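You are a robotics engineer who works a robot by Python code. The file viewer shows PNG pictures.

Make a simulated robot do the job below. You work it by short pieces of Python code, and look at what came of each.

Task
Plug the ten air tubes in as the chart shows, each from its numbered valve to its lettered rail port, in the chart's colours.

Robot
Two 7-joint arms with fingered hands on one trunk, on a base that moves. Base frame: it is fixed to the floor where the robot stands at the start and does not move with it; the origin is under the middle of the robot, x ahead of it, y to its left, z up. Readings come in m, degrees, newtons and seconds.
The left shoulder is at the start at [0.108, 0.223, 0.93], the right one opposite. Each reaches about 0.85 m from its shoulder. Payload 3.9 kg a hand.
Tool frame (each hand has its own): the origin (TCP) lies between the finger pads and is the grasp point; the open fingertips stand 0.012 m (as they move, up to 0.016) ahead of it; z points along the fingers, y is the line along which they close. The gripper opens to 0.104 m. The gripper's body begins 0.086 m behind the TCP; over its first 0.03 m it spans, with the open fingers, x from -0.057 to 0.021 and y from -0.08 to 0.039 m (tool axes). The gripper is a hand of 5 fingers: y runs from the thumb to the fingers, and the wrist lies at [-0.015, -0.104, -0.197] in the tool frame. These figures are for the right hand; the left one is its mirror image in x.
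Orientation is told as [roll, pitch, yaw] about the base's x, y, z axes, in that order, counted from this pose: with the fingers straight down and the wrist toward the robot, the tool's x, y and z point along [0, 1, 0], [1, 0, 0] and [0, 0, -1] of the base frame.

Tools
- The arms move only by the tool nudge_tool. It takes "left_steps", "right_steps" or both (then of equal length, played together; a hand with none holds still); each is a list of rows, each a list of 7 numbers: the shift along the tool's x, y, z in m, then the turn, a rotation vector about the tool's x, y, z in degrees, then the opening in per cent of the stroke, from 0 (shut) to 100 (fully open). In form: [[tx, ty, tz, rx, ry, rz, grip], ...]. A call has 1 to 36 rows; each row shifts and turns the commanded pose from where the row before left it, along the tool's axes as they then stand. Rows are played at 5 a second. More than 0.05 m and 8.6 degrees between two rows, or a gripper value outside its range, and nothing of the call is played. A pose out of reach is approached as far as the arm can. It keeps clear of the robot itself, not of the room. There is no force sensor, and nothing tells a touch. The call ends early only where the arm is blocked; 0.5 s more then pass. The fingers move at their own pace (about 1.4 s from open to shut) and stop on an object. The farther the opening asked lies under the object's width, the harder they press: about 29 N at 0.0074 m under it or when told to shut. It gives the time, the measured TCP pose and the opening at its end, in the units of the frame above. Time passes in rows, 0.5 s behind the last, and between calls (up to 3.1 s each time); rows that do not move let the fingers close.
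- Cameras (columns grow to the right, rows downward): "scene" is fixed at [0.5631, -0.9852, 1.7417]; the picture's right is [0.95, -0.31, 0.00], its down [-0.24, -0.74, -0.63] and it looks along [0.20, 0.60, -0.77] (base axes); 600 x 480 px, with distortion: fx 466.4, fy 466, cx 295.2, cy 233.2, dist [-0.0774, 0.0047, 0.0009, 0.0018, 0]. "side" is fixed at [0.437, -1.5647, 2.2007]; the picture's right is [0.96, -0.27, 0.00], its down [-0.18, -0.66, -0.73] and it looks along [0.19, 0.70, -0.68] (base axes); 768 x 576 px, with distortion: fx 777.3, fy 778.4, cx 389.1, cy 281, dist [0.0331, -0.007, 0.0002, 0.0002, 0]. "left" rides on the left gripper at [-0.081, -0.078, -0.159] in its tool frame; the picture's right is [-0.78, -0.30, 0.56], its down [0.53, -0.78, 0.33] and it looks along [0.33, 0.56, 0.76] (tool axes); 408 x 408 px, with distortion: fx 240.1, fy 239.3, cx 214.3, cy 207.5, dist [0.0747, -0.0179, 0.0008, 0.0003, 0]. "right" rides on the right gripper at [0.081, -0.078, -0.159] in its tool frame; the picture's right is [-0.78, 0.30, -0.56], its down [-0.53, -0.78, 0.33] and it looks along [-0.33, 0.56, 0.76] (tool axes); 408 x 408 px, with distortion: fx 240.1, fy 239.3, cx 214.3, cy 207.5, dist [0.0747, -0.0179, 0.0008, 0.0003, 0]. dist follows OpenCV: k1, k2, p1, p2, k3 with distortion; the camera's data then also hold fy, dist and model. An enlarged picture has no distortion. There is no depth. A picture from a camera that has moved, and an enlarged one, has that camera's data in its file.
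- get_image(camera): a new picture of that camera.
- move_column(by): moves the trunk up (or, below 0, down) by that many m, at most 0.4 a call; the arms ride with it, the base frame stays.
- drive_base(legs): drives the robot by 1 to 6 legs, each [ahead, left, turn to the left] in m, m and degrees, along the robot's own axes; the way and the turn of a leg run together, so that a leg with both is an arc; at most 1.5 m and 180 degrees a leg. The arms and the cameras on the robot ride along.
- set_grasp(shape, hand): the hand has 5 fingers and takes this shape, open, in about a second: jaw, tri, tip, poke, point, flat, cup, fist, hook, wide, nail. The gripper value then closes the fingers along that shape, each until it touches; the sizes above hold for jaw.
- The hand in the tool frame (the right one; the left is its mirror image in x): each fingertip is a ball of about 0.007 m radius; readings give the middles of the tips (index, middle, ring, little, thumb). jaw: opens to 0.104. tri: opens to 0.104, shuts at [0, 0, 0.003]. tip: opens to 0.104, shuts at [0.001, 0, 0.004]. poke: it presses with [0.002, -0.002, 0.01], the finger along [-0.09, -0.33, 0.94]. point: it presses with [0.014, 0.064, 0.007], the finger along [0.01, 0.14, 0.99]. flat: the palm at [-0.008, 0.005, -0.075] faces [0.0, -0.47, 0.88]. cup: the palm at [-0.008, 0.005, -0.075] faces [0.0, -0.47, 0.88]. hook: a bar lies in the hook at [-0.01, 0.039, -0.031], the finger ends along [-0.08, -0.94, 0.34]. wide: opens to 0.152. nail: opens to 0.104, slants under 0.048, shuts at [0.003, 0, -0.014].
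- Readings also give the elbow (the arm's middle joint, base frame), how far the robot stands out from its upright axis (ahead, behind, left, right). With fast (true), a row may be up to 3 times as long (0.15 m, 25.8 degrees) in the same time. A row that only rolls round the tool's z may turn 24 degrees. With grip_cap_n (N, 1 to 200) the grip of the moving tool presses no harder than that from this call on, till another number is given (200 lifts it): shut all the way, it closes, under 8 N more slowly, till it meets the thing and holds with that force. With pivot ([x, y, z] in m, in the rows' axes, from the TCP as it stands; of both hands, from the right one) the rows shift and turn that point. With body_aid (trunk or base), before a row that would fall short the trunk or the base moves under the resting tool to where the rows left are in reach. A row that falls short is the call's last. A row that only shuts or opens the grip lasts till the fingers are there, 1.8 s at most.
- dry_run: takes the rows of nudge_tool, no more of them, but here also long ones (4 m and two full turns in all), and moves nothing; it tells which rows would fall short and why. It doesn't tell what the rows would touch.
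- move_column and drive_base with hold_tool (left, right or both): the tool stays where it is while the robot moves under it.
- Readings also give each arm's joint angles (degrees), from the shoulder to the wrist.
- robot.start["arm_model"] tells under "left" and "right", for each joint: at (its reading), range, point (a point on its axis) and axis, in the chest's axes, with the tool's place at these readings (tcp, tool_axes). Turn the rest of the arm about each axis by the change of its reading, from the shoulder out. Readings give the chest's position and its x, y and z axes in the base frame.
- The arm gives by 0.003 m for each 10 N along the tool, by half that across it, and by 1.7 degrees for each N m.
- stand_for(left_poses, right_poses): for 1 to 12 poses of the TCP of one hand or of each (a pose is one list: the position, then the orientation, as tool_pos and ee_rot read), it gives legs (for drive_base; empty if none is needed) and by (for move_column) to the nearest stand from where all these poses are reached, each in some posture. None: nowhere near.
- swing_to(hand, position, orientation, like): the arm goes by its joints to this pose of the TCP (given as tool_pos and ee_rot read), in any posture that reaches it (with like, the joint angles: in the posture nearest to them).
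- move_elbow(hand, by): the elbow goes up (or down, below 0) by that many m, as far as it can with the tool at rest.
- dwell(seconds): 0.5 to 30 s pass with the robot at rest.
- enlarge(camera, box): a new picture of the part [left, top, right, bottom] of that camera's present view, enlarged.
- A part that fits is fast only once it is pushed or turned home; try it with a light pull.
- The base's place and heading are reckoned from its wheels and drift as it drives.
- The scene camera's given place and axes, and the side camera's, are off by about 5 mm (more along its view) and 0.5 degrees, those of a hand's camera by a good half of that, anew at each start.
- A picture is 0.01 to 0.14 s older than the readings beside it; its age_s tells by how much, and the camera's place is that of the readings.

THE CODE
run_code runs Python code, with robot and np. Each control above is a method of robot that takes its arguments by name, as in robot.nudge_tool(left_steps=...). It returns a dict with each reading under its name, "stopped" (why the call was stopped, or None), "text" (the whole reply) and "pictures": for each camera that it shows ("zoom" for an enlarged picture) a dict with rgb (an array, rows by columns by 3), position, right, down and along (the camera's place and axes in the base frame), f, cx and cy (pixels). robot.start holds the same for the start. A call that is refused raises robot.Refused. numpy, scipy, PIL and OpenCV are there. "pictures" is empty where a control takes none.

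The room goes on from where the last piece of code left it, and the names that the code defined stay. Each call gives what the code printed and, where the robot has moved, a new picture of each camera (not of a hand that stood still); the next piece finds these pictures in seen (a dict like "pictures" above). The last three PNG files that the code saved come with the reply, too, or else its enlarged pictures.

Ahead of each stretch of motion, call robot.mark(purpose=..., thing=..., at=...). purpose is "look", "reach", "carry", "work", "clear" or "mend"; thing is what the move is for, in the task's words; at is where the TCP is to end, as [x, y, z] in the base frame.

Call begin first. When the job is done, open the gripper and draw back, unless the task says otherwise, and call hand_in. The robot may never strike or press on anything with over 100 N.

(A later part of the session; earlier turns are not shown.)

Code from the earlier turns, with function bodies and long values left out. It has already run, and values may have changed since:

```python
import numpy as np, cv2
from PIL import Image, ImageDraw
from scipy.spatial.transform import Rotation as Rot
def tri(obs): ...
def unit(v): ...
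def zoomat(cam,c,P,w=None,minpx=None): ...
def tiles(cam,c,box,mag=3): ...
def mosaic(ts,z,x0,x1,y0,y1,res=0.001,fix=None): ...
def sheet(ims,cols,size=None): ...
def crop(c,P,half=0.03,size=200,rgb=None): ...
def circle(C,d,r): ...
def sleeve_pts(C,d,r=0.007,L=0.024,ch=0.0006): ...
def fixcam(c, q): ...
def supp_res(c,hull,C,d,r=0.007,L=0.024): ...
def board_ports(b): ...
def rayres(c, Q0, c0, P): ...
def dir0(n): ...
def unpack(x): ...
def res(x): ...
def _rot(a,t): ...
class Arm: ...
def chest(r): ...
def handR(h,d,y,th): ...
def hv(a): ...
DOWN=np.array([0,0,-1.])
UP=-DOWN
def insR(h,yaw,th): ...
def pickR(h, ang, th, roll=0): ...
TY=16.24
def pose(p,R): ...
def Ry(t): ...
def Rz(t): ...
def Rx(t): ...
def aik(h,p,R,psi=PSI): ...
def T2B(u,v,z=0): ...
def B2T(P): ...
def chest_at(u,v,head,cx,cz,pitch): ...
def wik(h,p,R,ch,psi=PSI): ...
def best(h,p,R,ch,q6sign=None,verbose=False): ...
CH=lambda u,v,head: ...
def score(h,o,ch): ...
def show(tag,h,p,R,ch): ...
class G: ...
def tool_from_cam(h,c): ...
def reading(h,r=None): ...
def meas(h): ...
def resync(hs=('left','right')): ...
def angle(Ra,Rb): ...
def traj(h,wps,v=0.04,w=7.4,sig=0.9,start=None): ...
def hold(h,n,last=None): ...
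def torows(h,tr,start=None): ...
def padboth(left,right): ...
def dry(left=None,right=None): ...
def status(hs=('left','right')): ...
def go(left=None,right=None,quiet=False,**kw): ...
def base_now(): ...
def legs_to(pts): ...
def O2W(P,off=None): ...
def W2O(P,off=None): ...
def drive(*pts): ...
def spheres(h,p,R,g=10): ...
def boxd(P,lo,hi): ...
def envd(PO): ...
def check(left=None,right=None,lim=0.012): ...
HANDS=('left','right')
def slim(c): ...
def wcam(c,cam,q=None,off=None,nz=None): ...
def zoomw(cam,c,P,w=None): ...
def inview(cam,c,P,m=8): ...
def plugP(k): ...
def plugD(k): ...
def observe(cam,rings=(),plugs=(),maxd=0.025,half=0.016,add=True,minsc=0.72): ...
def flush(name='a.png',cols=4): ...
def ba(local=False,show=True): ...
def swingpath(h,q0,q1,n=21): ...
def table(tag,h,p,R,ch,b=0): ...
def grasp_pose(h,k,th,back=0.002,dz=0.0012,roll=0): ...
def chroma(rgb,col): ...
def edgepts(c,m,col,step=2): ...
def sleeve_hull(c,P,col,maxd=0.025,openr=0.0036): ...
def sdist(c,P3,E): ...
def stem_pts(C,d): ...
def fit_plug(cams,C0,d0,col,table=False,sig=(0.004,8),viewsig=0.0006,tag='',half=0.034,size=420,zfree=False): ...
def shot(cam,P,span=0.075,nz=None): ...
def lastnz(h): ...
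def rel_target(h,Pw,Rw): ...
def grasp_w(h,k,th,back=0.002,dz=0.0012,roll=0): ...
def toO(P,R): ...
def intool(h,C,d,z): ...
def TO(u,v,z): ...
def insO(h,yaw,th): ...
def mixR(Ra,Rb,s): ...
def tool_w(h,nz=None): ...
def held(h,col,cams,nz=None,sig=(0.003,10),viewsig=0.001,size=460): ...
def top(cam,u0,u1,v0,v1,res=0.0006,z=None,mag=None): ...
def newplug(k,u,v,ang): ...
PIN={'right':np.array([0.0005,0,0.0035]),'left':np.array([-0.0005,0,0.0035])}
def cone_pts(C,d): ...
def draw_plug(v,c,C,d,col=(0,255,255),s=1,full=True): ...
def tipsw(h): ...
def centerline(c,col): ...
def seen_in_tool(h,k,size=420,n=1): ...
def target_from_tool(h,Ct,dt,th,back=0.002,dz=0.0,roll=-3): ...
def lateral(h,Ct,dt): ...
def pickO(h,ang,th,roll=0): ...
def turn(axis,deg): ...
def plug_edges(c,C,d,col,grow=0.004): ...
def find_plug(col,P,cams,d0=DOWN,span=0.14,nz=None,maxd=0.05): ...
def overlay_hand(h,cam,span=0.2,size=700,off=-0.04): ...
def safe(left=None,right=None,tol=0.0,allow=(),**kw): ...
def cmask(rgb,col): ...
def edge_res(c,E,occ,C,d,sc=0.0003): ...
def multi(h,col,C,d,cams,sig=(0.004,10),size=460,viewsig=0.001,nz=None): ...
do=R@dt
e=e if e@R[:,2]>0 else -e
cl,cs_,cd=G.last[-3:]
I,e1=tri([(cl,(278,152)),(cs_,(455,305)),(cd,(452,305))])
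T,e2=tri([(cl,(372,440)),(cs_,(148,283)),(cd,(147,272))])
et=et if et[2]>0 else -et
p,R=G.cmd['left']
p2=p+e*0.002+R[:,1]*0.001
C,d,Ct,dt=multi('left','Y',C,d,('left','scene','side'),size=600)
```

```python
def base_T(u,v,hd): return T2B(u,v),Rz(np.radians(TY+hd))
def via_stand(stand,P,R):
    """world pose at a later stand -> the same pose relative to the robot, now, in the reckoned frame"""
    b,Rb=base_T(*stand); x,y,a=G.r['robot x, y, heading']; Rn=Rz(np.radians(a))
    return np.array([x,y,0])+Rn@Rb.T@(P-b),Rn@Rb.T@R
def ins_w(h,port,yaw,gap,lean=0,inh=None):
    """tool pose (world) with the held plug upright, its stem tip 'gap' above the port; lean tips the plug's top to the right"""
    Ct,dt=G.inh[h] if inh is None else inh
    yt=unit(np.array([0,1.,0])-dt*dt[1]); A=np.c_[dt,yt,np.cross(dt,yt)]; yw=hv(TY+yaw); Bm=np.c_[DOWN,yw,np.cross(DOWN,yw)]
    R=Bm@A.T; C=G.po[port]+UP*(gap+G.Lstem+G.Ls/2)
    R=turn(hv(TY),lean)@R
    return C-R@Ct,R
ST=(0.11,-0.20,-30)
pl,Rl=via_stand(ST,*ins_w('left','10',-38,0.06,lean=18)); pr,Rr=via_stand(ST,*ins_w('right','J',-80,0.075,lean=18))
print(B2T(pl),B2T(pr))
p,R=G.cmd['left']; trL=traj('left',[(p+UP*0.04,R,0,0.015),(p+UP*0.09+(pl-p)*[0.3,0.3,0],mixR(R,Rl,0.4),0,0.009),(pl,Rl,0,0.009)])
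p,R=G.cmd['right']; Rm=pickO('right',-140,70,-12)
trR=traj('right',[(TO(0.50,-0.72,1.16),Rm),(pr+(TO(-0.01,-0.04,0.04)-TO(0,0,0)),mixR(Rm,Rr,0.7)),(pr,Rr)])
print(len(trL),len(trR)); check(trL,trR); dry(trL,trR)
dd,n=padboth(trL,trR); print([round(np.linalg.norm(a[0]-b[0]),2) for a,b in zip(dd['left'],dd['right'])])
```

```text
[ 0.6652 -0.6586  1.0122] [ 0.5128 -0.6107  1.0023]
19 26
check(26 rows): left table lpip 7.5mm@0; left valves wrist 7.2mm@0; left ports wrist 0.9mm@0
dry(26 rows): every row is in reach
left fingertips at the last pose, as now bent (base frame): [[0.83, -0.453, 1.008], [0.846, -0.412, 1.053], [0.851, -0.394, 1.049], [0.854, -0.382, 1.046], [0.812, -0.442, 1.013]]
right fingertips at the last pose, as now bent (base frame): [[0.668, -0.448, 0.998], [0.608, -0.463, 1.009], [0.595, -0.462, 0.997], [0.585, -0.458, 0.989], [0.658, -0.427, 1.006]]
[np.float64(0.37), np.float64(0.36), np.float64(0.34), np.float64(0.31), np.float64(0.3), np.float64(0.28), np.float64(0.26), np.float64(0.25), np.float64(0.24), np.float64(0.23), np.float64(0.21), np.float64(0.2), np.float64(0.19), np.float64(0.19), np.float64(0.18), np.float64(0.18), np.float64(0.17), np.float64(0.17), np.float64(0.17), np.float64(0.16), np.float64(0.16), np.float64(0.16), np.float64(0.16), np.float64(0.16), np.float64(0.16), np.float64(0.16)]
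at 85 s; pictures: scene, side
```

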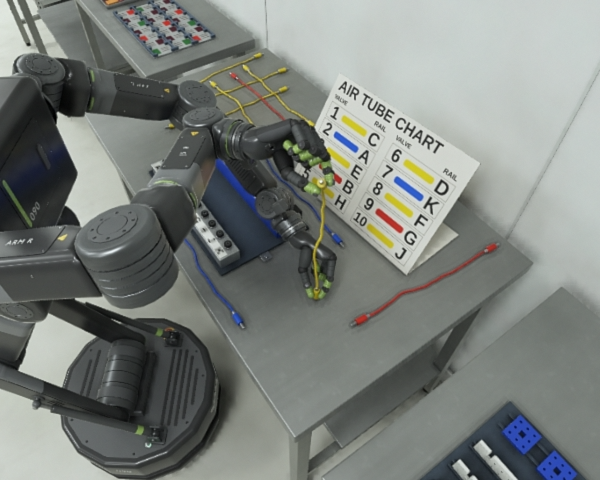

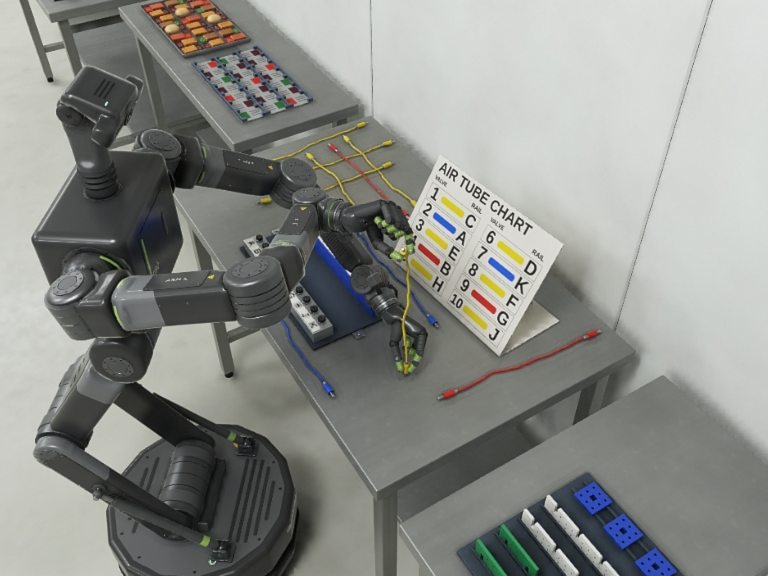

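```python
p,R=G.cmd['right']; Rm=pickO('right',-145,70,-8)
trR=traj('right',[(TO(0.50,-0.79,1.15),Rm),(TO(0.475,-0.71,1.04),mixR(Rm,Rr,0.75)),(pr,Rr)])
robot.mark(purpose='carry',thing='yellow tube to valve 10 and port J',at=[float(x) for x in pr])
safe(trL,trR)
print(G.r['left_fingertips'][0],G.r['left_fingertips'][4],G.r['right_fingertips'][0],G.r['right_fingertips'][4])
z=shot('side',O2W((pl+pr)/2)+UP*0.04,0.35); Image.fromarray(z['rgb']).save('b.png')
```

```text
check(26 rows): left table lpip 7.5mm@0; left valves wrist 7.2mm@0; left ports wrist 0.9mm@0
left T [ 0.6659 -0.66    1.0131] err mm [ 1.1 -1.1  0.9] deg 0.24 open 0.0082 q [  97   24 -115   66  123  -32   37] elb [ 0.6  -0.24  1.27]
right T [ 0.5114 -0.6098  1.0022] err mm [-1.6  0.5 -0. ] deg 0.45 open 0.008 q [ 30  26 -61 125 -14 -79 160] elb [ 0.08 -0.72  0.99]
[-0.0011, 0.0106, 0.004] [-0.0016, -0.0115, 0.0018] [0.0002, 0.0083, 0.0047] [-0.0015, -0.0145, 0.0024]
at 91 s; pictures: scene, right, left, side, b.png
```

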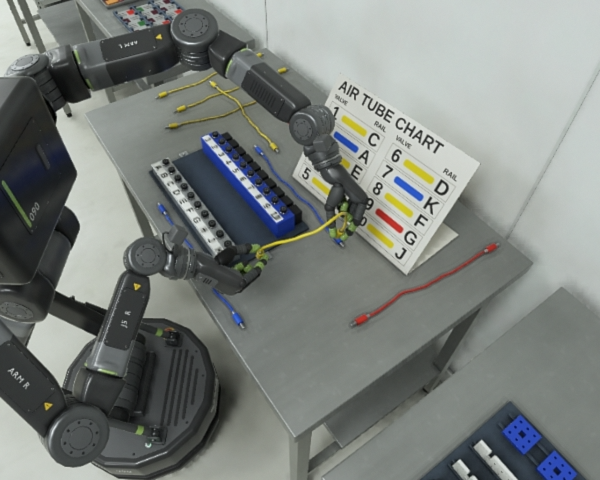

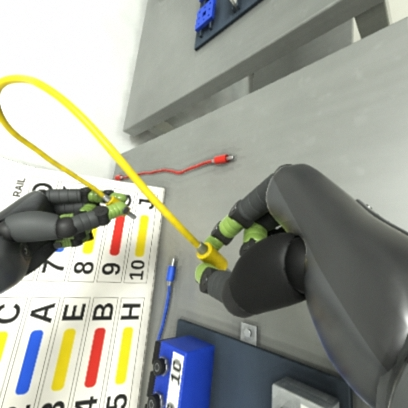

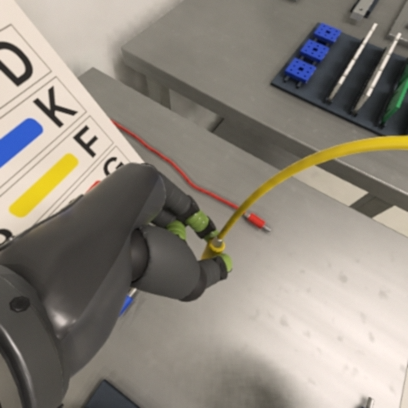

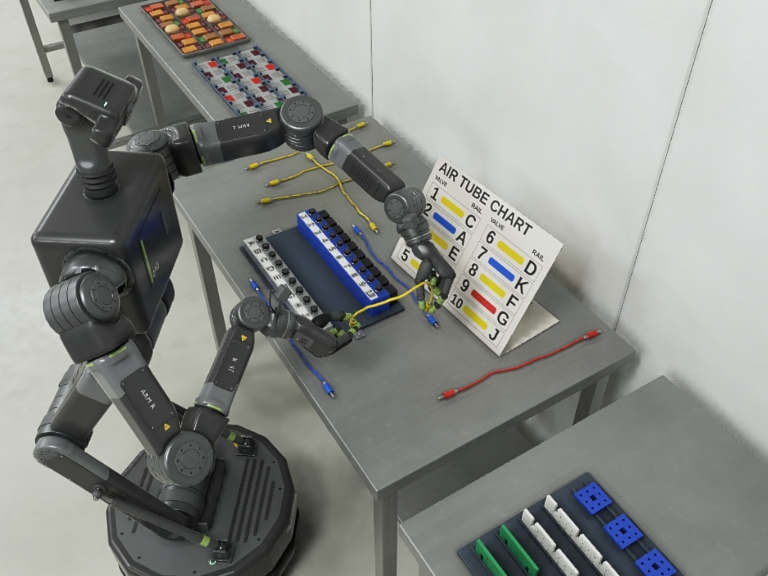

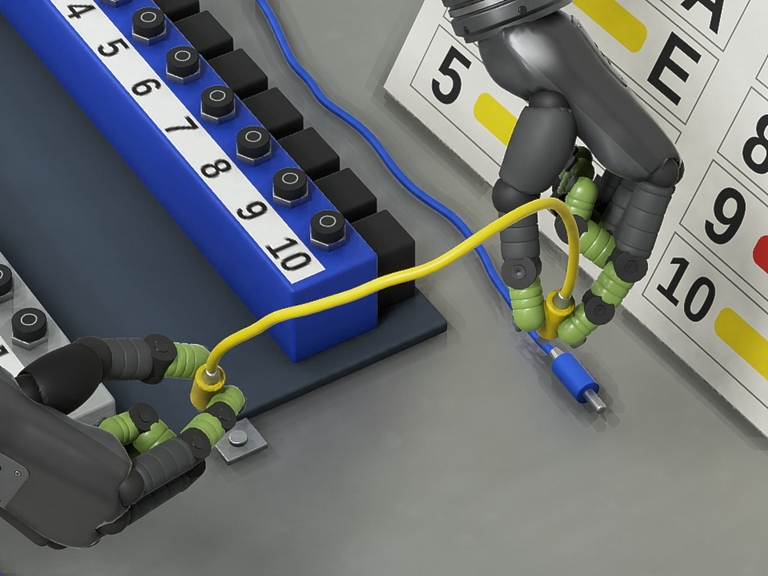

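```python
drive(ST); status()
observe('left',rings=['10','9','8','K','J'],plugs=['B1r','R2n']); observe('right',rings=['10','9','8','7','K','J','H','G']); ba(); G.ims=[]
def held(h,col,cams,sig=(0.003,8),viewsig=0.0008,size=400):
    p,R=tool_w(h,lastnz_now(h)); Ct,dt=G.inh[h]; C0=p+R@Ct; d0=R@dt
    zs=[z for z in (shot(c,C0,0.07,nz=lastnz_now(c)) for c in cams) if z is not None]
    C,d=fit_plug(zs,C0,d0,col,sig=sig,viewsig=viewsig,size=size,half=0.034,tag=h)
    i=[z['name'] for z in zs].index(h); Ct,dt=intool(h,C,d,fixcam(zs[i],np.r_[G.fit['shift'][i],0,0,0,0]))
    G.inh[h]=(Ct,dt); G.plug=getattr(G,'plug',{}); G.plug[h]=(C,d)
    print(h,'in hand',(Ct*1000).round(1),'theta %.1f side %.1f'%(np.degrees(np.arctan2(abs(dt[0]),dt[2])),np.degrees(np.arcsin(dt[1]))),'dirT',B2T(d).round(3),'sd',(G.fit['sd']*[1e3,1e3,1e3,57,57]).round(1),'shift',(G.fit['shift']*1000).round(1).tolist(),G.fit['n'])
    return C,d
def lastnz_now(h):
    if h not in HANDS: return None
    vs=[v for v in G.views if v['cam']==h]
    if not vs or vs[-1]['stand']!=G.stand: return None
    c=robot.get_image(camera=h)['pictures'][h]
    return vs[-1].get('nz') if np.linalg.norm(c['position']-vs[-1]['c']['position'])<0.0015 else None
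held('left','Y',['left','right','scene','side']); held('right','Y',['right','scene','side']); flush(cols=4)
```

```text
base [  0.102  -0.201 -29.34 ] None
left T [ 0.6533 -0.474   1.0121] err mm [0. 0. 0.] deg 0.00 open 0.0085 q [  97   24 -115   66  123  -32   37] elb [ 0.55 -0.06  1.27]
right T [ 0.4954 -0.4417  1.0017] err mm [0. 0. 0.] deg 0.00 open 0.008 q [ 30  26 -61 125 -14 -79 160] elb [ 0.08 -0.59  0.99]
left 8(0.4,0.6) B1r(0.3,1.4,-0.5deg) rim 0.68 R2n(0.1,2.4,-0.7deg) rim 0.52
right 9(3.3,-0.3) 8(3.5,-0.3) 7(3.7,-0.2) G(3.4,0.6)
scene [-5.5  3.6 -7.7] [-0.22  0.31  0.25] sd [1.4 1.  1.3]
side [ 2.7  1.7 -2.4] [-0.22 -0.14  0.03] sd [2.  1.5 2.1]
left [ 0.6 -0.5 -4.4] [ 0.09  0.18 -0.48] sd [0.7 0.7 0.7]
right [-1.2 -1.4  2.2] [-0.25  0.09 -0.31] sd [0.6 0.8 0.7]
board [ 0.6687  0.0526  0.2846  0.038   0.1551 -0.      0.9238  0.9017] sd [1.  0.7 1.3 0.  0.2 0.1 0.4 0.5] zp,r,L [0.8575 0.0066 0.0251] sd [0.4  0.06 0.15]
off [ 4.9 -5.9] -0.37 rms 0.46
 nz left [-0.1 -0.1 -0.1] [-0.02  0.01 -0.04]
 nz left [-0.  -0.4 -0.2] [0.07 0.07 0.02]
 nz right [0.3 0.3 0. ] [-0.05  0.02 -0.05]
left in hand [ 3.   1.  -0.6] theta 51.2 side -2.3 dirT [-0.041  0.33  -0.943] sd [0.5 0.5 0.6 0.5 0.7] shift [[0.4, 0.2], [-0.3, 0.1], [0.0, 0.1], [0.0, -0.1]] [207, 133, 67, 66]
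right in hand [-1.8 -3.6 -0.1] theta 69.3 side 1.5 dirT [ 0.01   0.388 -0.921] sd [0.5 0.8 0.9 0.8 0.5] shift [[-0.1, 0.1], [0.1, 0.1], [0.1, -0.0]] [200, 53, 80]
at 93 s; pictures: scene, right, left, side, a.png
```

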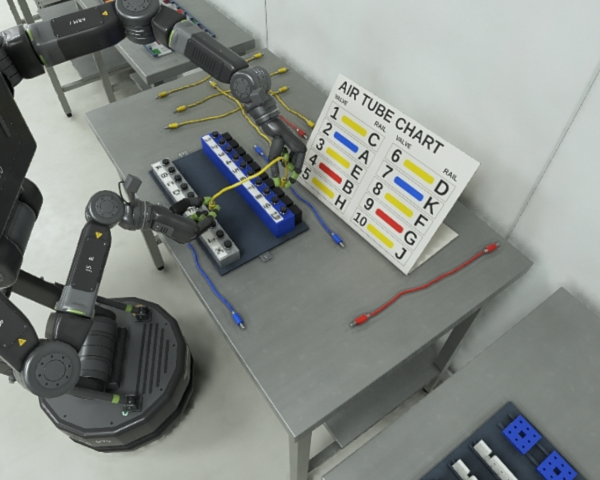

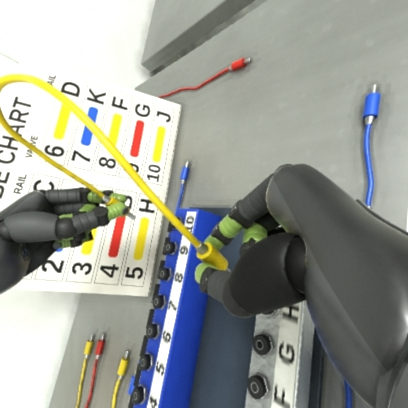

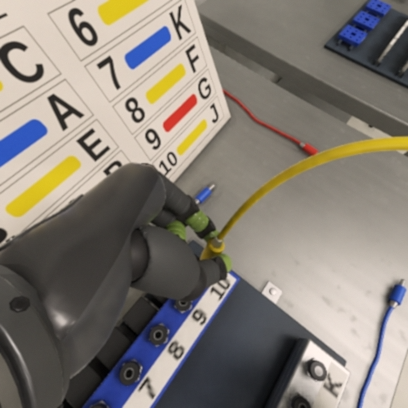

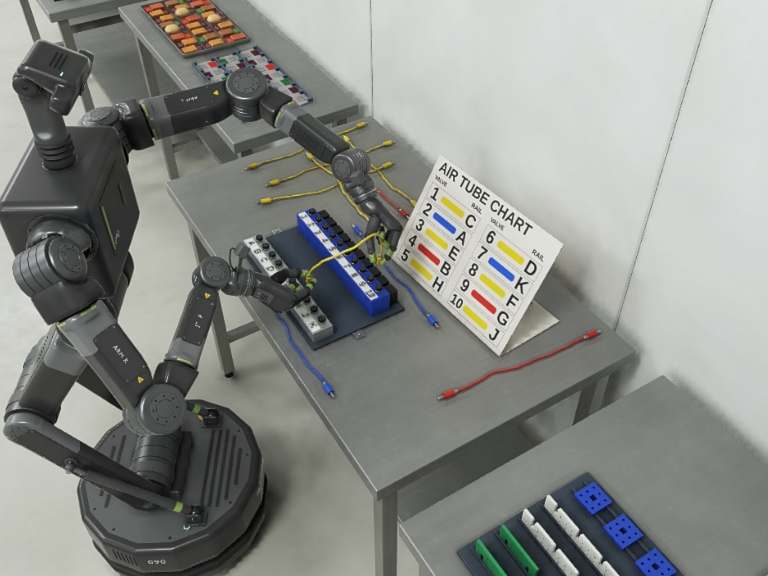

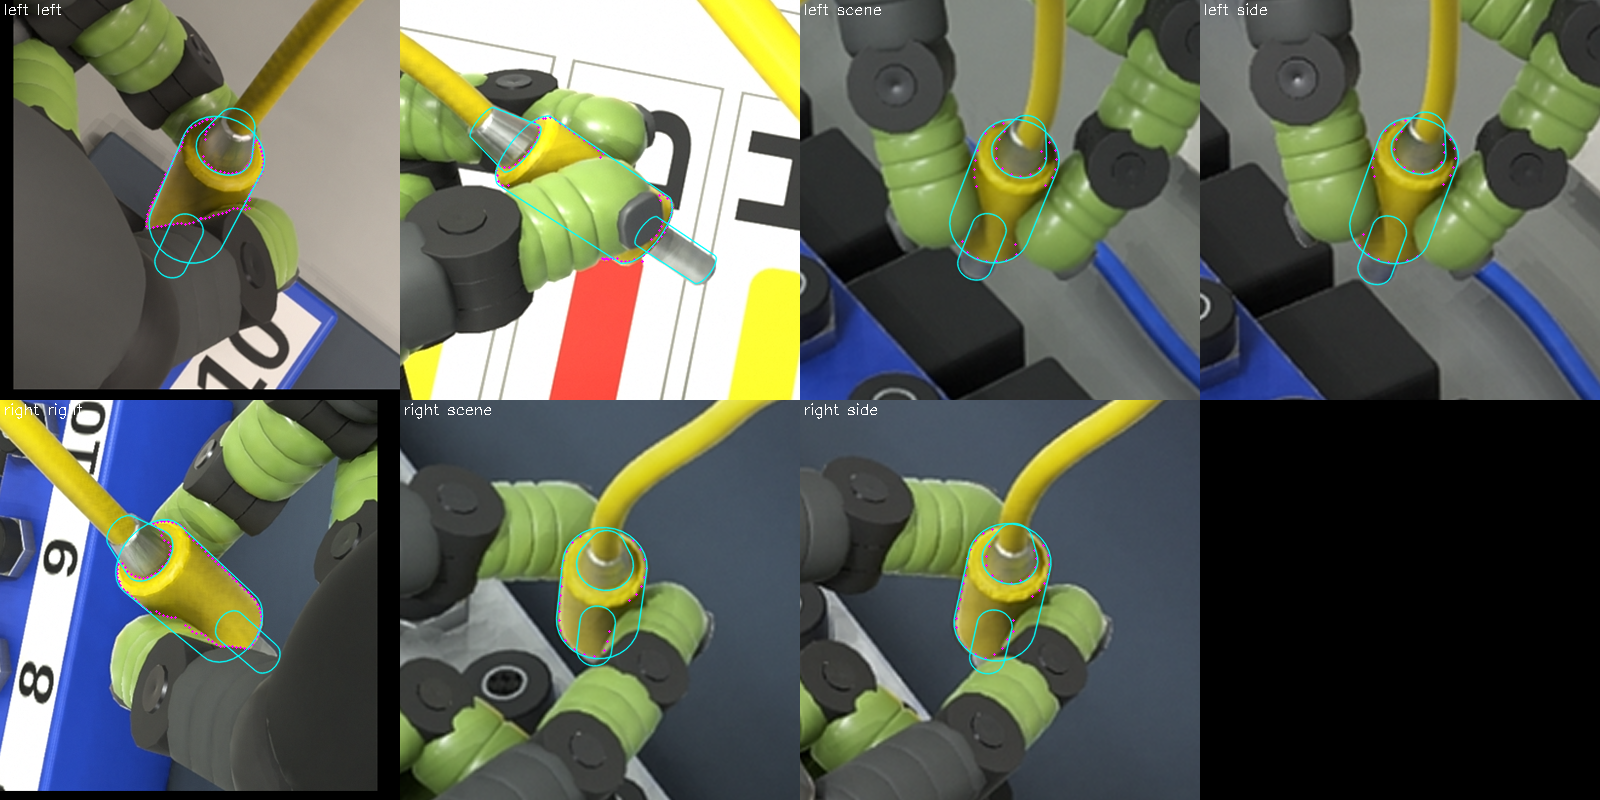

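```python
def tipof(C,d): return C+d*(G.Ls/2+G.Lstem)
def aim(h,port,gap,yaw=None,k_rot=1.0,d_des=DOWN):
    """commanded pose that takes the plug, as last measured, upright with its tip 'gap' above the port"""
    C,d=G.plug[h]; ax=np.cross(d,d_des); s=np.linalg.norm(ax); D=Rot.from_rotvec(ax/max(s,1e-9)*np.arctan2(s,d@d_des)*k_rot).as_matrix()
    p,R=G.cmd[h]; Ro=Rz(G.off[2])
    if yaw is not None:
        y=D@Ro@R[:,1]; D=Rz(np.radians(TY+yaw)-np.arctan2(y[1],y[0]))@D
    Rn=Ro.T@D@Ro@R; Ct,dt=G.inh[h]; tt=tipof(Ct,dt)
    return p+R@tt+Ro.T@(G.po[port]+UP*gap-tipof(C,d))-Rn@tt,Rn
def report(h,port):
    C,d=G.plug[h]; e=B2T(tipof(C,d)-G.po[port])*1000; t=np.degrees(B2T(d)[:2]); print('  %s -> %s: tip off (u,v) %.2f %.2f, height %.2f mm; lean %.1f %.1f deg'%(h,port,*e,*t)); return e
pl,Rl=aim('left','10',0.006,yaw=-38); pr,Rr=aim('right','J',0.008,yaw=-82)
trL=traj('left',[(pl+UP*0.02,Rl),(pl,Rl,0,0.012)],v=0.025); trR=traj('right',[(pr+UP*0.02,Rr),(pr,Rr,0,0.012)],v=0.025)
robot.mark(purpose='carry',thing='plugs of the yellow tube over valve 10 and port J',at=[float(x) for x in pl])
safe(trL,trR)
observe('left',rings=['9','8','7','K','J','H']); observe('right',rings=['10','9','8','7','6','K','H','G','F']); ba(local=True)
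held('left','Y',['left','right','scene','side']); report('left','10'); held('right','Y',['right','left','scene','side']); report('right','J'); flush(cols=4)
```

```text
check(8 rows): clear
left T [ 0.6536 -0.4707  0.9571] err mm [-0.   1.3  0.2] deg 0.08 open 0.0085 q [ 73  31 -93  68 127 -19  11] elb [ 0.54 -0.01  1.15]
right T [ 0.5023 -0.4352  0.9364] err mm [ 0.   3.4 -0.7] deg 0.27 open 0.008 q [ 23  21 -66 113 -39 -76 152] elb [ 0.07 -0.55  0.95]
left 8(0.3,0.8)
right 10(-0.4,2.7) 9(-0.2,2.6) 8(-0.0,2.6) 7(0.0,2.6) 6(0.2,2.6) H(0.1,2.7) G(0.2,2.7)
off [ 4.7 -6.9] -0.32 rms 0.39
 nz left [-0.5 -0.2 -0.5] [0.04 0.04 0.06]
 nz right [-0.   0.7  0. ] [-0.1   0.01 -0.02]
 nz left [-0.   0.1 -0.1] [-0.01 -0.    0.  ]
 nz right [ 0.7 -0.9  0.2] [ 0.1   0.03 -0.02]
left in hand [ 2.6  1.1 -0.7] theta 49.5 side -1.1 dirT [-0.002 -0.035 -0.999] sd [0.5 0.5 0.6 0.7 0.7] shift [[0.3, 0.3], [-0.2, -0.1], [-0.1, -0.1], [0.1, -0.2]] [205, 91, 63, 62]
  left -> 10: tip off (u,v) -0.32 0.07, height 6.06 mm; lean -0.1 -2.0 deg
right in hand [-1.8 -3.7 -0.2] theta 67.5 side 0.7 dirT [ 0.031  0.018 -0.999] sd [0.5 0.7 0.8 0.8 0.7] shift [[-0.1, -0.0], [-0.1, 0.1], [-0.0, -0.0]] [181, 67, 66]
  right -> J: tip off (u,v) 1.08 0.93, height 7.92 mm; lean 1.8 1.0 deg
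at 95 s; pictures: scene, right, left, side, a.png
```

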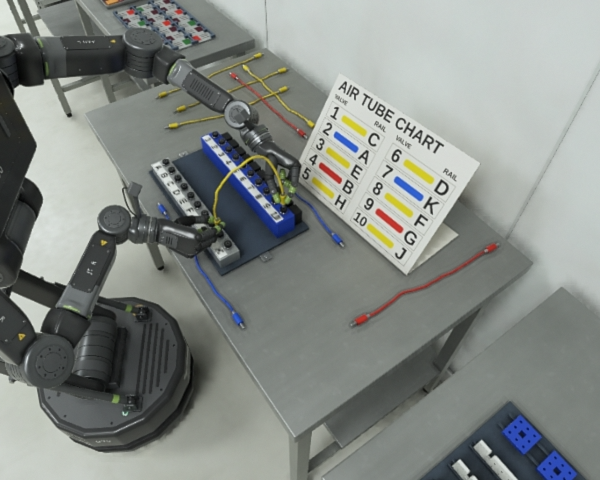

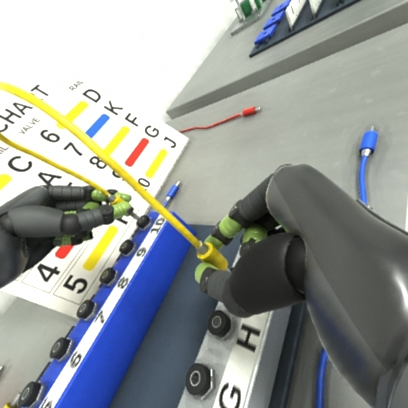

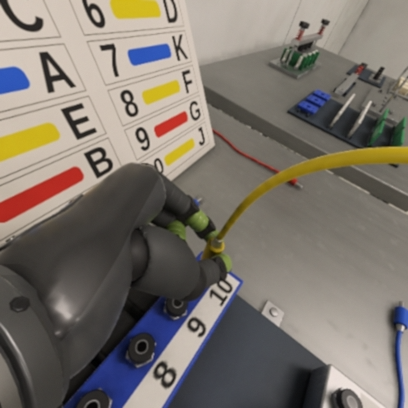

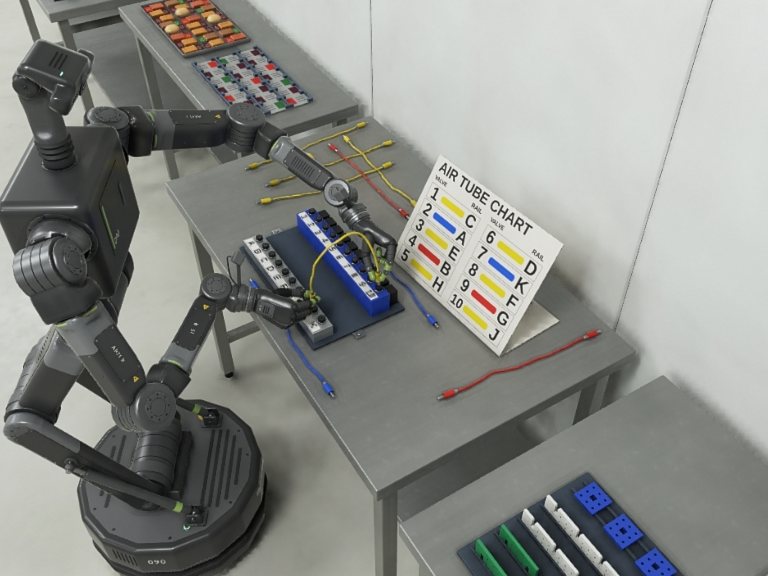

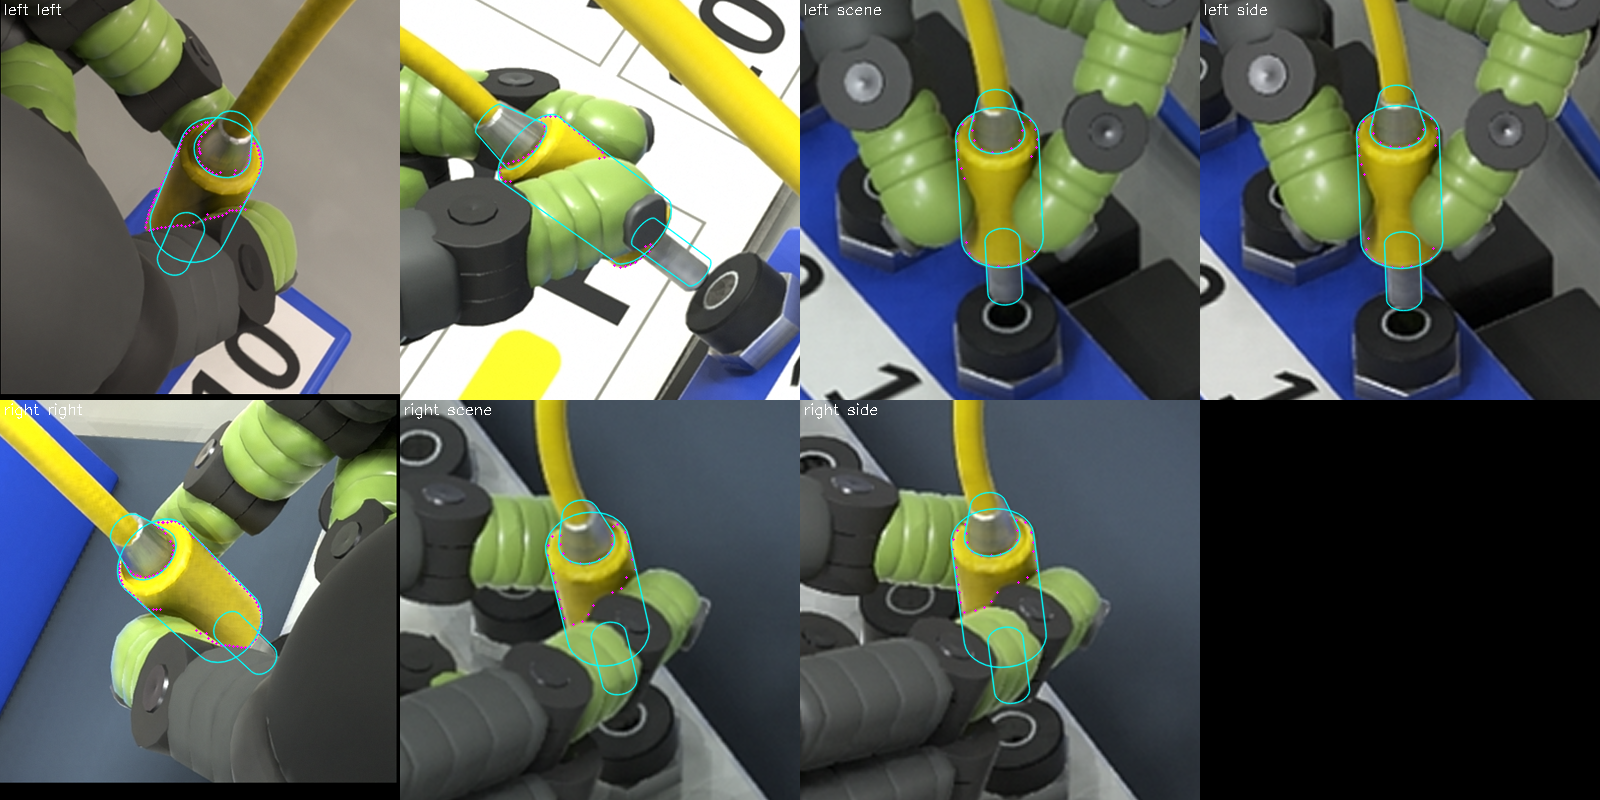

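```python
p1,R1=aim('left','10',0.002); p2,R2=aim('left','10',-0.005)
trL=traj('left',[(p1,R1,0,0.003),(p2,R2,0,0.003)],sig=0.6)
robot.mark(purpose='work',thing='plug into valve 10',at=[float(x) for x in p2-UP*0.008])
safe(trL); print(G.r['left_fingertips'][0],G.r['left_fingertips'][4])
held('left','Y',['left','right','scene','side']); report('left','10'); flush()
```

```text
check(6 rows): clear
left T [ 0.6541 -0.4731  0.9489] err mm [0.5 0.1 3.1] deg 0.46 open 0.0086 q [ 74  30 -94  67 126 -19  12] elb [ 0.54 -0.02  1.15]
[-0.0011, 0.0106, 0.004] [-0.0019, -0.0109, 0.0022]
left in hand [ 2.1  1.3 -0.3] theta 48.3 side -1.9 dirT [-0.021 -0.015 -1.   ] sd [0.5 0.5 0.6 0.6 0.7] shift [[0.9, 0.7], [-1.1, 0.2], [0.2, 0.2], [0.4, 0.1]] [200, 104, 64, 62]
  left -> 10: tip off (u,v) -1.07 -2.48, height -1.92 mm; lean -1.2 -0.8 deg
at 97 s; pictures: scene, left, side, a.png
```

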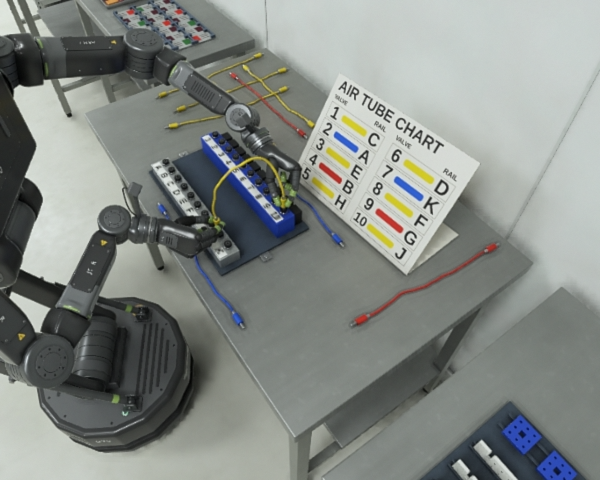

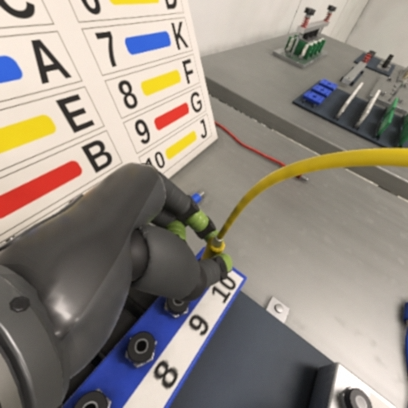

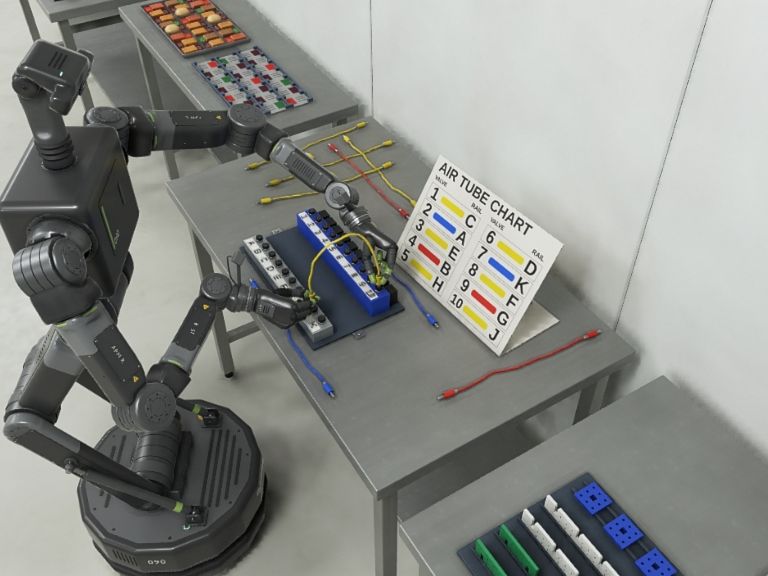

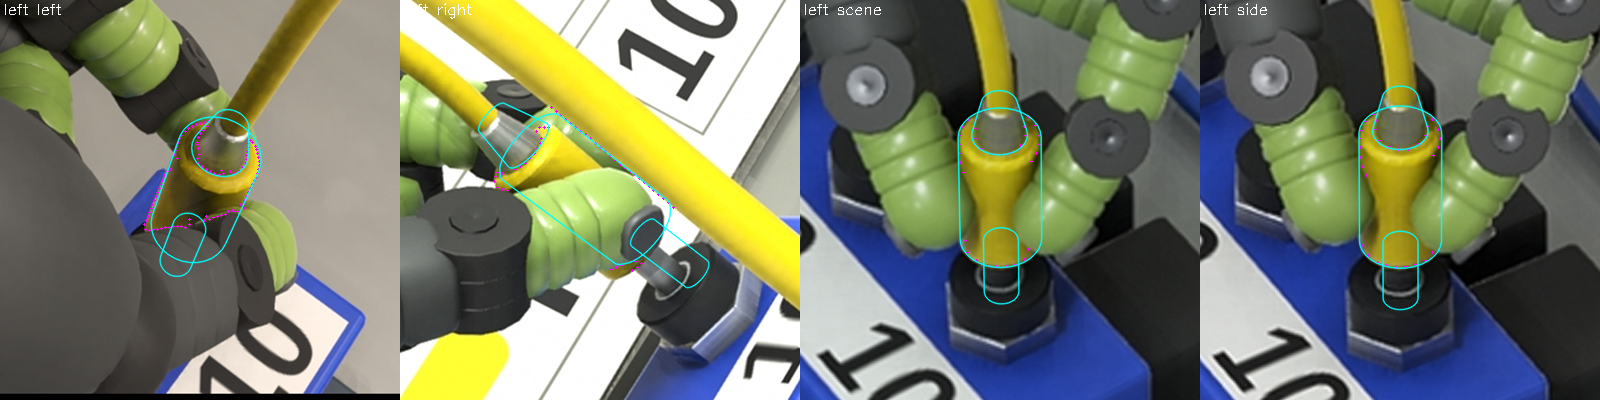

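```python
def look(P,cams,half=0.022,size=500,port=None):
    for c in cams:
        z=shot(c,P,half*2.3,nz=lastnz_now(c))
        if z is None: continue
        v=crop(z,P,half,size)
        G.ims.append(v)
def seat(h,port,col,cams,size=400):
    """the plug's depth, with its axis held to the port's"""
    P=G.po[port]; Cp,dp=G.plug[h]; C0=np.array([P[0],P[1],Cp[2]])
    zs=[z for z in (shot(c,C0,0.07,nz=lastnz_now(c)) for c in cams) if z is not None]
    C,d=fit_plug(zs,C0,DOWN,col,sig=(0.0025,3),viewsig=0.0004,size=size,half=0.03,tag=port)
    G.plug[h]=(C,d); print(port,'sleeve front %.2f mm above the port;'%((C[2]-G.Ls/2-P[2])*1000),'axis off',(B2T(C-P)[:2]*1000).round(1),'lean',np.degrees(B2T(d)[:2]).round(1),G.fit['n'])
    return C[2]-G.Ls/2-P[2]
look(G.po['10']+UP*0.008,('right','scene','side'),size=500)
seat('left','10','Y',('left','scene','side'),500); flush(cols=3)
print(reading('left')[0]-G.cmd['left'][0])
```

```text
10 sleeve front 10.45 mm above the port; axis off [-0.1 -1.5] lean [-1.  -0.8] [193, 65, 62]
[-0.0004  0.0009  0.0027]
at 97 s; pictures: a.png
```

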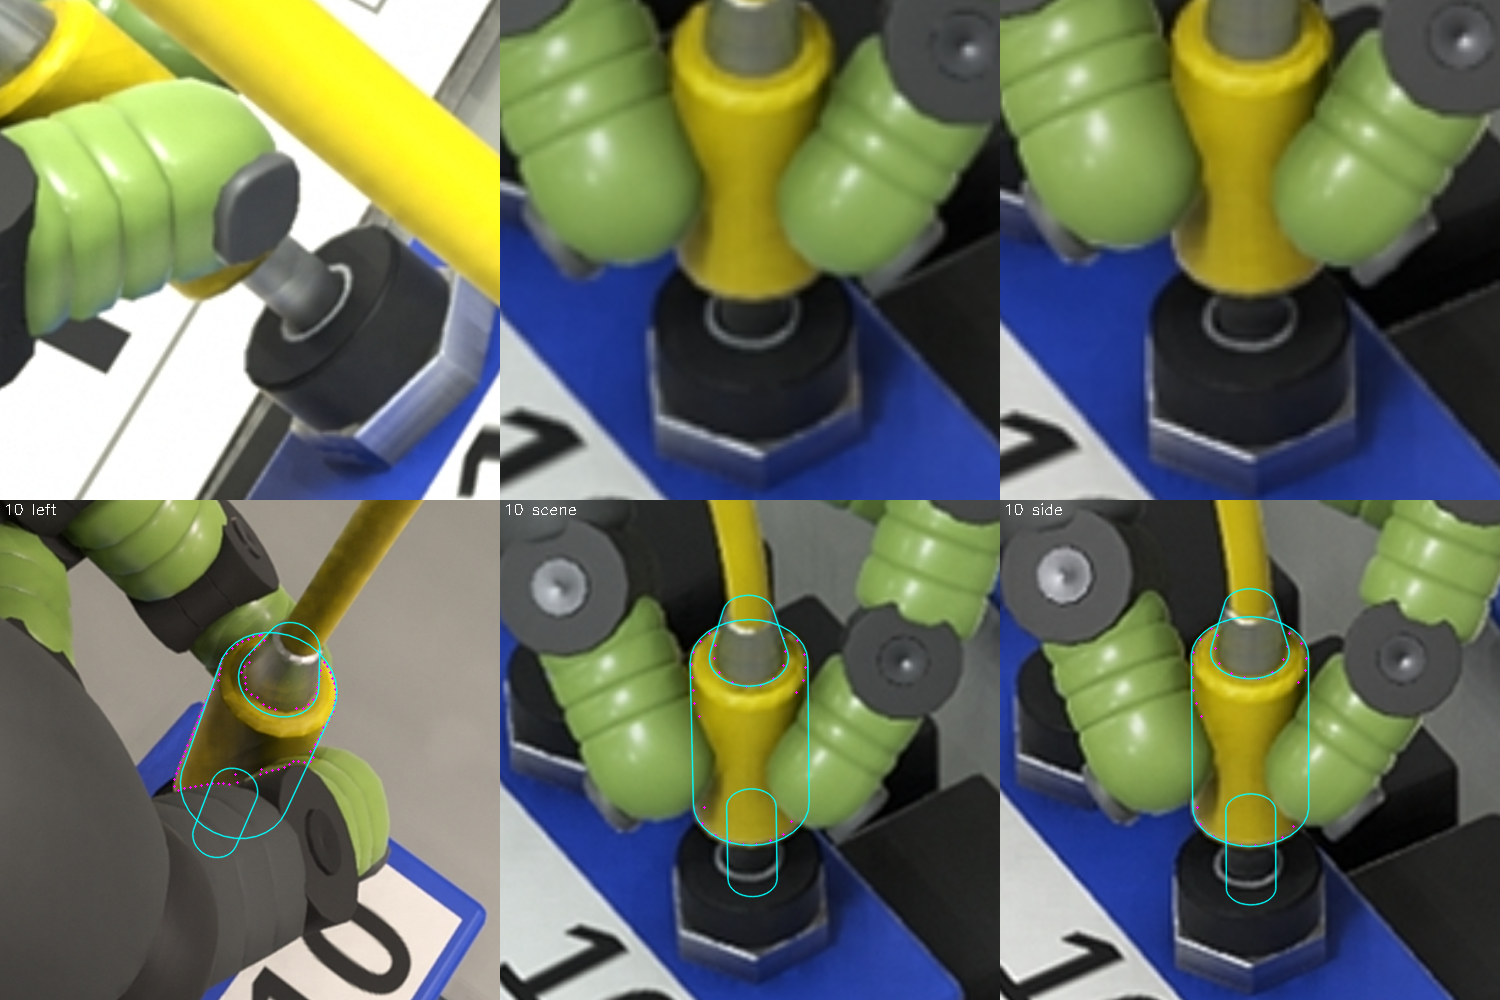

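```python
p,R=G.cmd['left']
go(left=traj('left',[(p-UP*0.007,R,0,0.003)],sig=0.6)); print(G.r['left_fingertips'][0],G.r['left_fingertips'][4],reading('left')[0]-G.cmd['left'][0])
look(G.po['10']+UP*0.008,('right','scene','side'),size=500)
G.plug['left']=(G.plug['left'][0]-UP*0.005,DOWN)
seat('left','10','Y',('left','scene','side'),500); flush(cols=3)
```

```text
left T [ 0.6516 -0.4757  0.9402] err mm [-1.2 -3.2  1.4] deg 0.50 open 0.0089 q [ 73  30 -93  66 126 -19  11] elb [ 0.53 -0.02  1.15]
[-0.0019, 0.0056, 0.0017] [-0.0021, -0.0076, 0.002] [-0.0006 -0.0027  0.0005]
10 sleeve front 7.00 mm above the port; axis off [0.5 1.3] lean [-3.6 -1. ] [176, 67, 66]
at 98 s; pictures: scene, left, side, a.png
```

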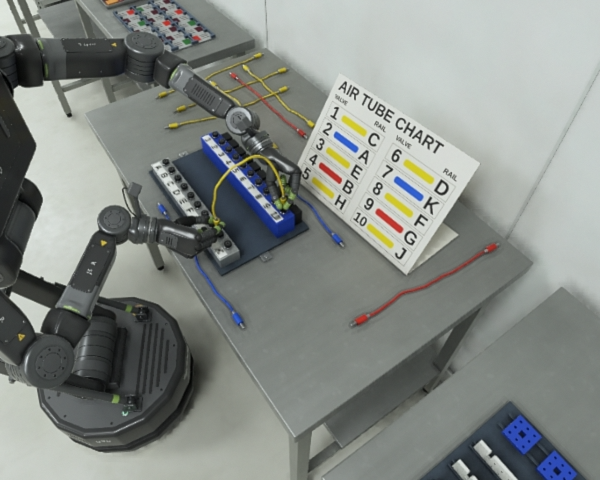

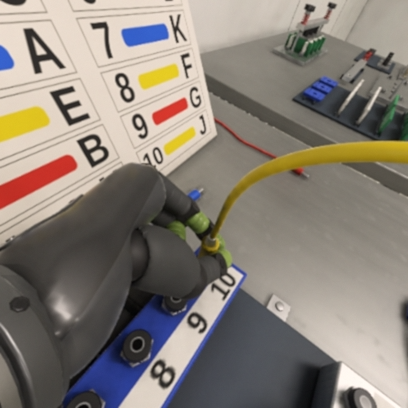

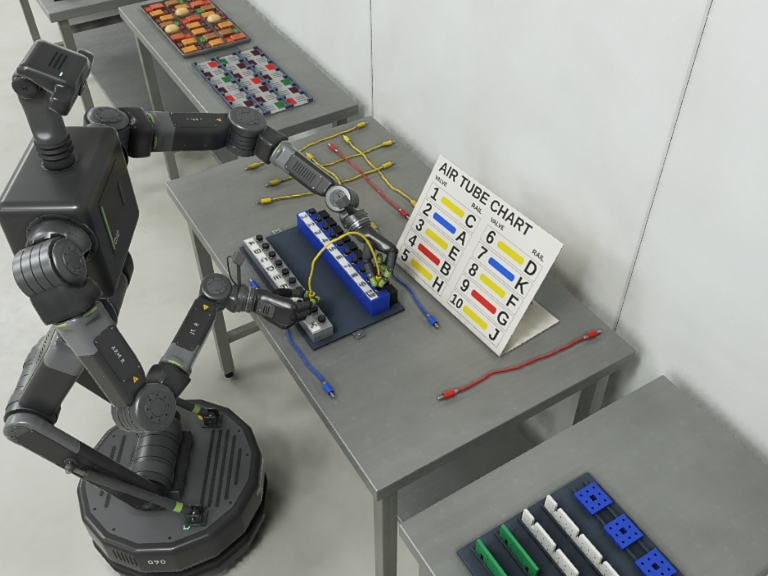

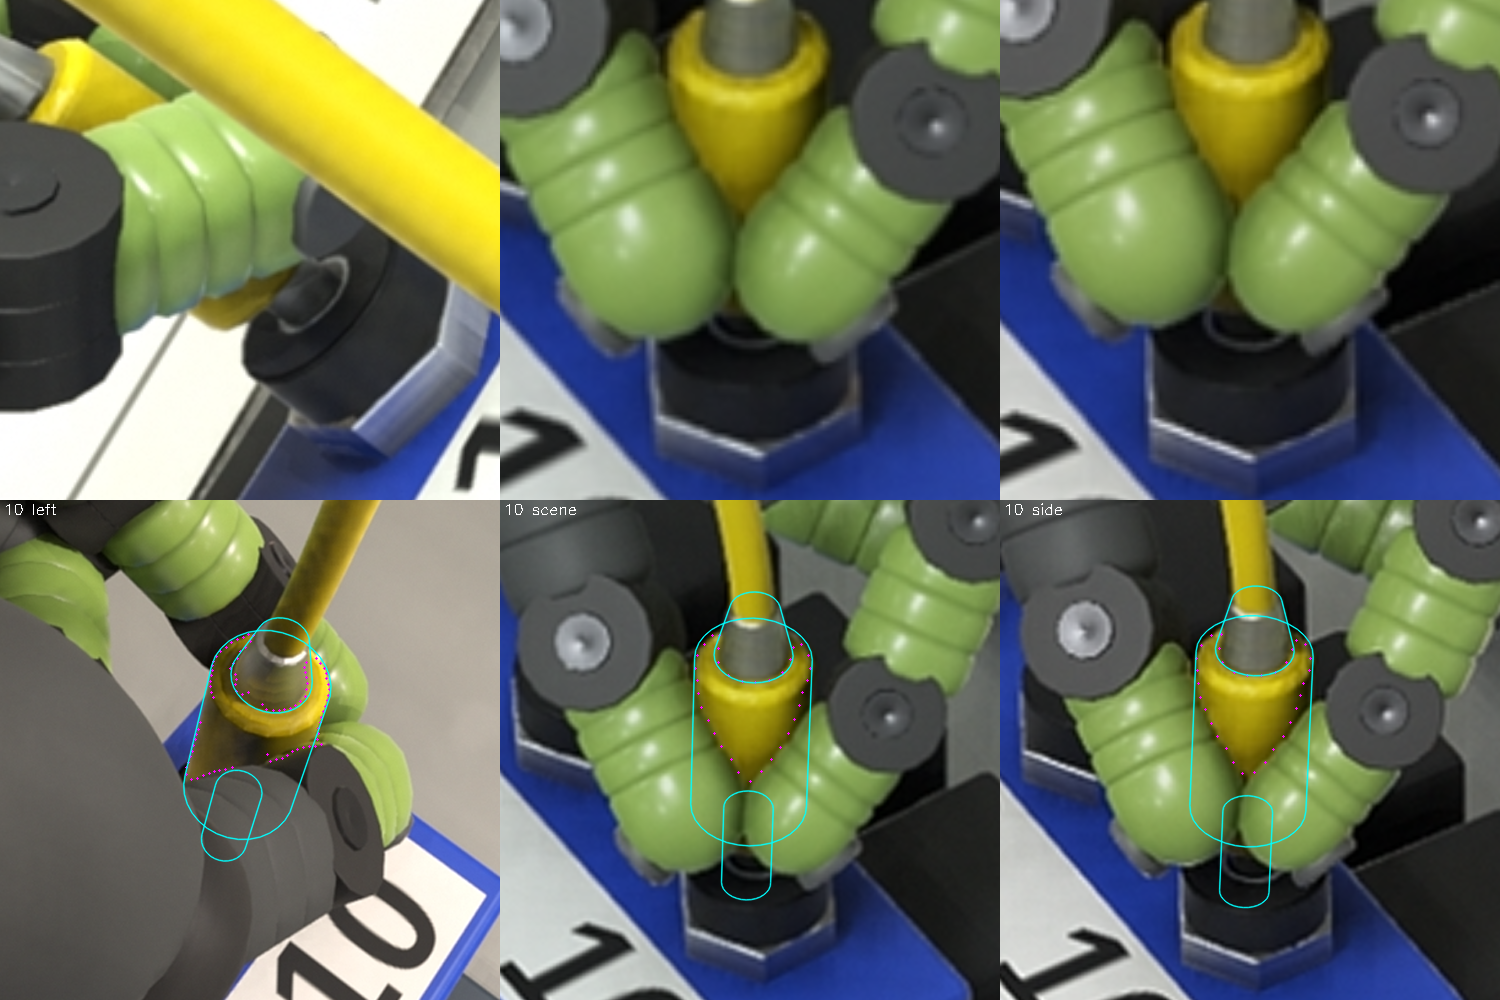

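```python
def pinch_to(h,Pw,pin=None):
    """commanded pose (same attitude) that brings the pinch's middle to the world point Pw"""
    p,R=tool_w(h,lastnz_now(h)); pin=PIN[h] if pin is None else pin
    return G.cmd[h][0]+Rz(-G.off[2])@(Pw-(p+R@pin))
observe('left',rings=['9','8','7','K','J']); ba(local=True)
p,R=G.cmd['left']; top_=G.po['10']+UP*(0.007+G.Ls)
# the hand is deflected by the plug now, so aim from the free hover's offset
p2=pinch_to('left',top_+UP*0.008)+(meas('left')[0]-p)-np.array([0,0.0013,0.0002])
print((p2-p)*1000)
robot.mark(purpose='work',thing='press the plug home in valve 10',at=[float(x) for x in p2])
safe([(p,R,21),(p,R,21)]+traj('left',[(p2,R,21,0.008)],sig=0.6,start=(p,R,21)))
observe('left',rings=['9','8','7','K','J']); ba(local=True)
G.plug['left']=(G.po['10']+UP*0.02,DOWN)
seat('left','10','Y',('left','scene','side'),600); flush(cols=3); print(G.r['left_fingertips'])
```

```text
left 8(0.1,-1.3)
off [ 4.6 -6.7] -0.31 rms 0.41
 nz right [0.  0.6 0. ] [-0.08  0.02 -0.02]
 nz left [ 0.1 -0.   0. ] [ 0.    0.01 -0.  ]
 nz right [ 0.8 -1.1  0.2] [ 0.12  0.04 -0.02]
 nz left [-0.5  0.3 -0.3] [-0.04 -0.04  0.01]
[ 2.3861  3.2346 27.4095]
check(8 rows): left valves lpip 11.4mm@0; left ports ttip 8.3mm@0
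left T [ 0.6567 -0.4701  0.9673] err mm [-0.2  0.5  1.1] deg 0.35 open 0.0217 q [ 76  31 -95  68 124 -20  15] elb [ 0.54 -0.02  1.17]
left 8(0.1,-0.6)
off [ 4.6 -6.6] -0.3 rms 0.41
 nz left [ 0.1 -0.1  0.1] [ 0.01  0.01 -0.  ]
 nz right [ 0.9 -1.1  0.2] [ 0.12  0.05 -0.02]
 nz left [-0.5  0.3 -0.3] [-0.03 -0.04  0.01]
 nz left [-0.2  0.2 -0.2] [-0.03 -0.02  0.01]
10 sleeve front 6.24 mm above the port; axis off [0.3 0.5] lean [-2.6 -4.2] [189, 94, 94]
[[0.0003, 0.0185, 0.0041], [0.0093, -0.0044, -0.0473], [0.0249, -0.0075, -0.0547], [0.0364, -0.0079, -0.0619], [0.0006, -0.0184, 0.003]]
at 101 s; pictures: scene, left, side, a.png
```

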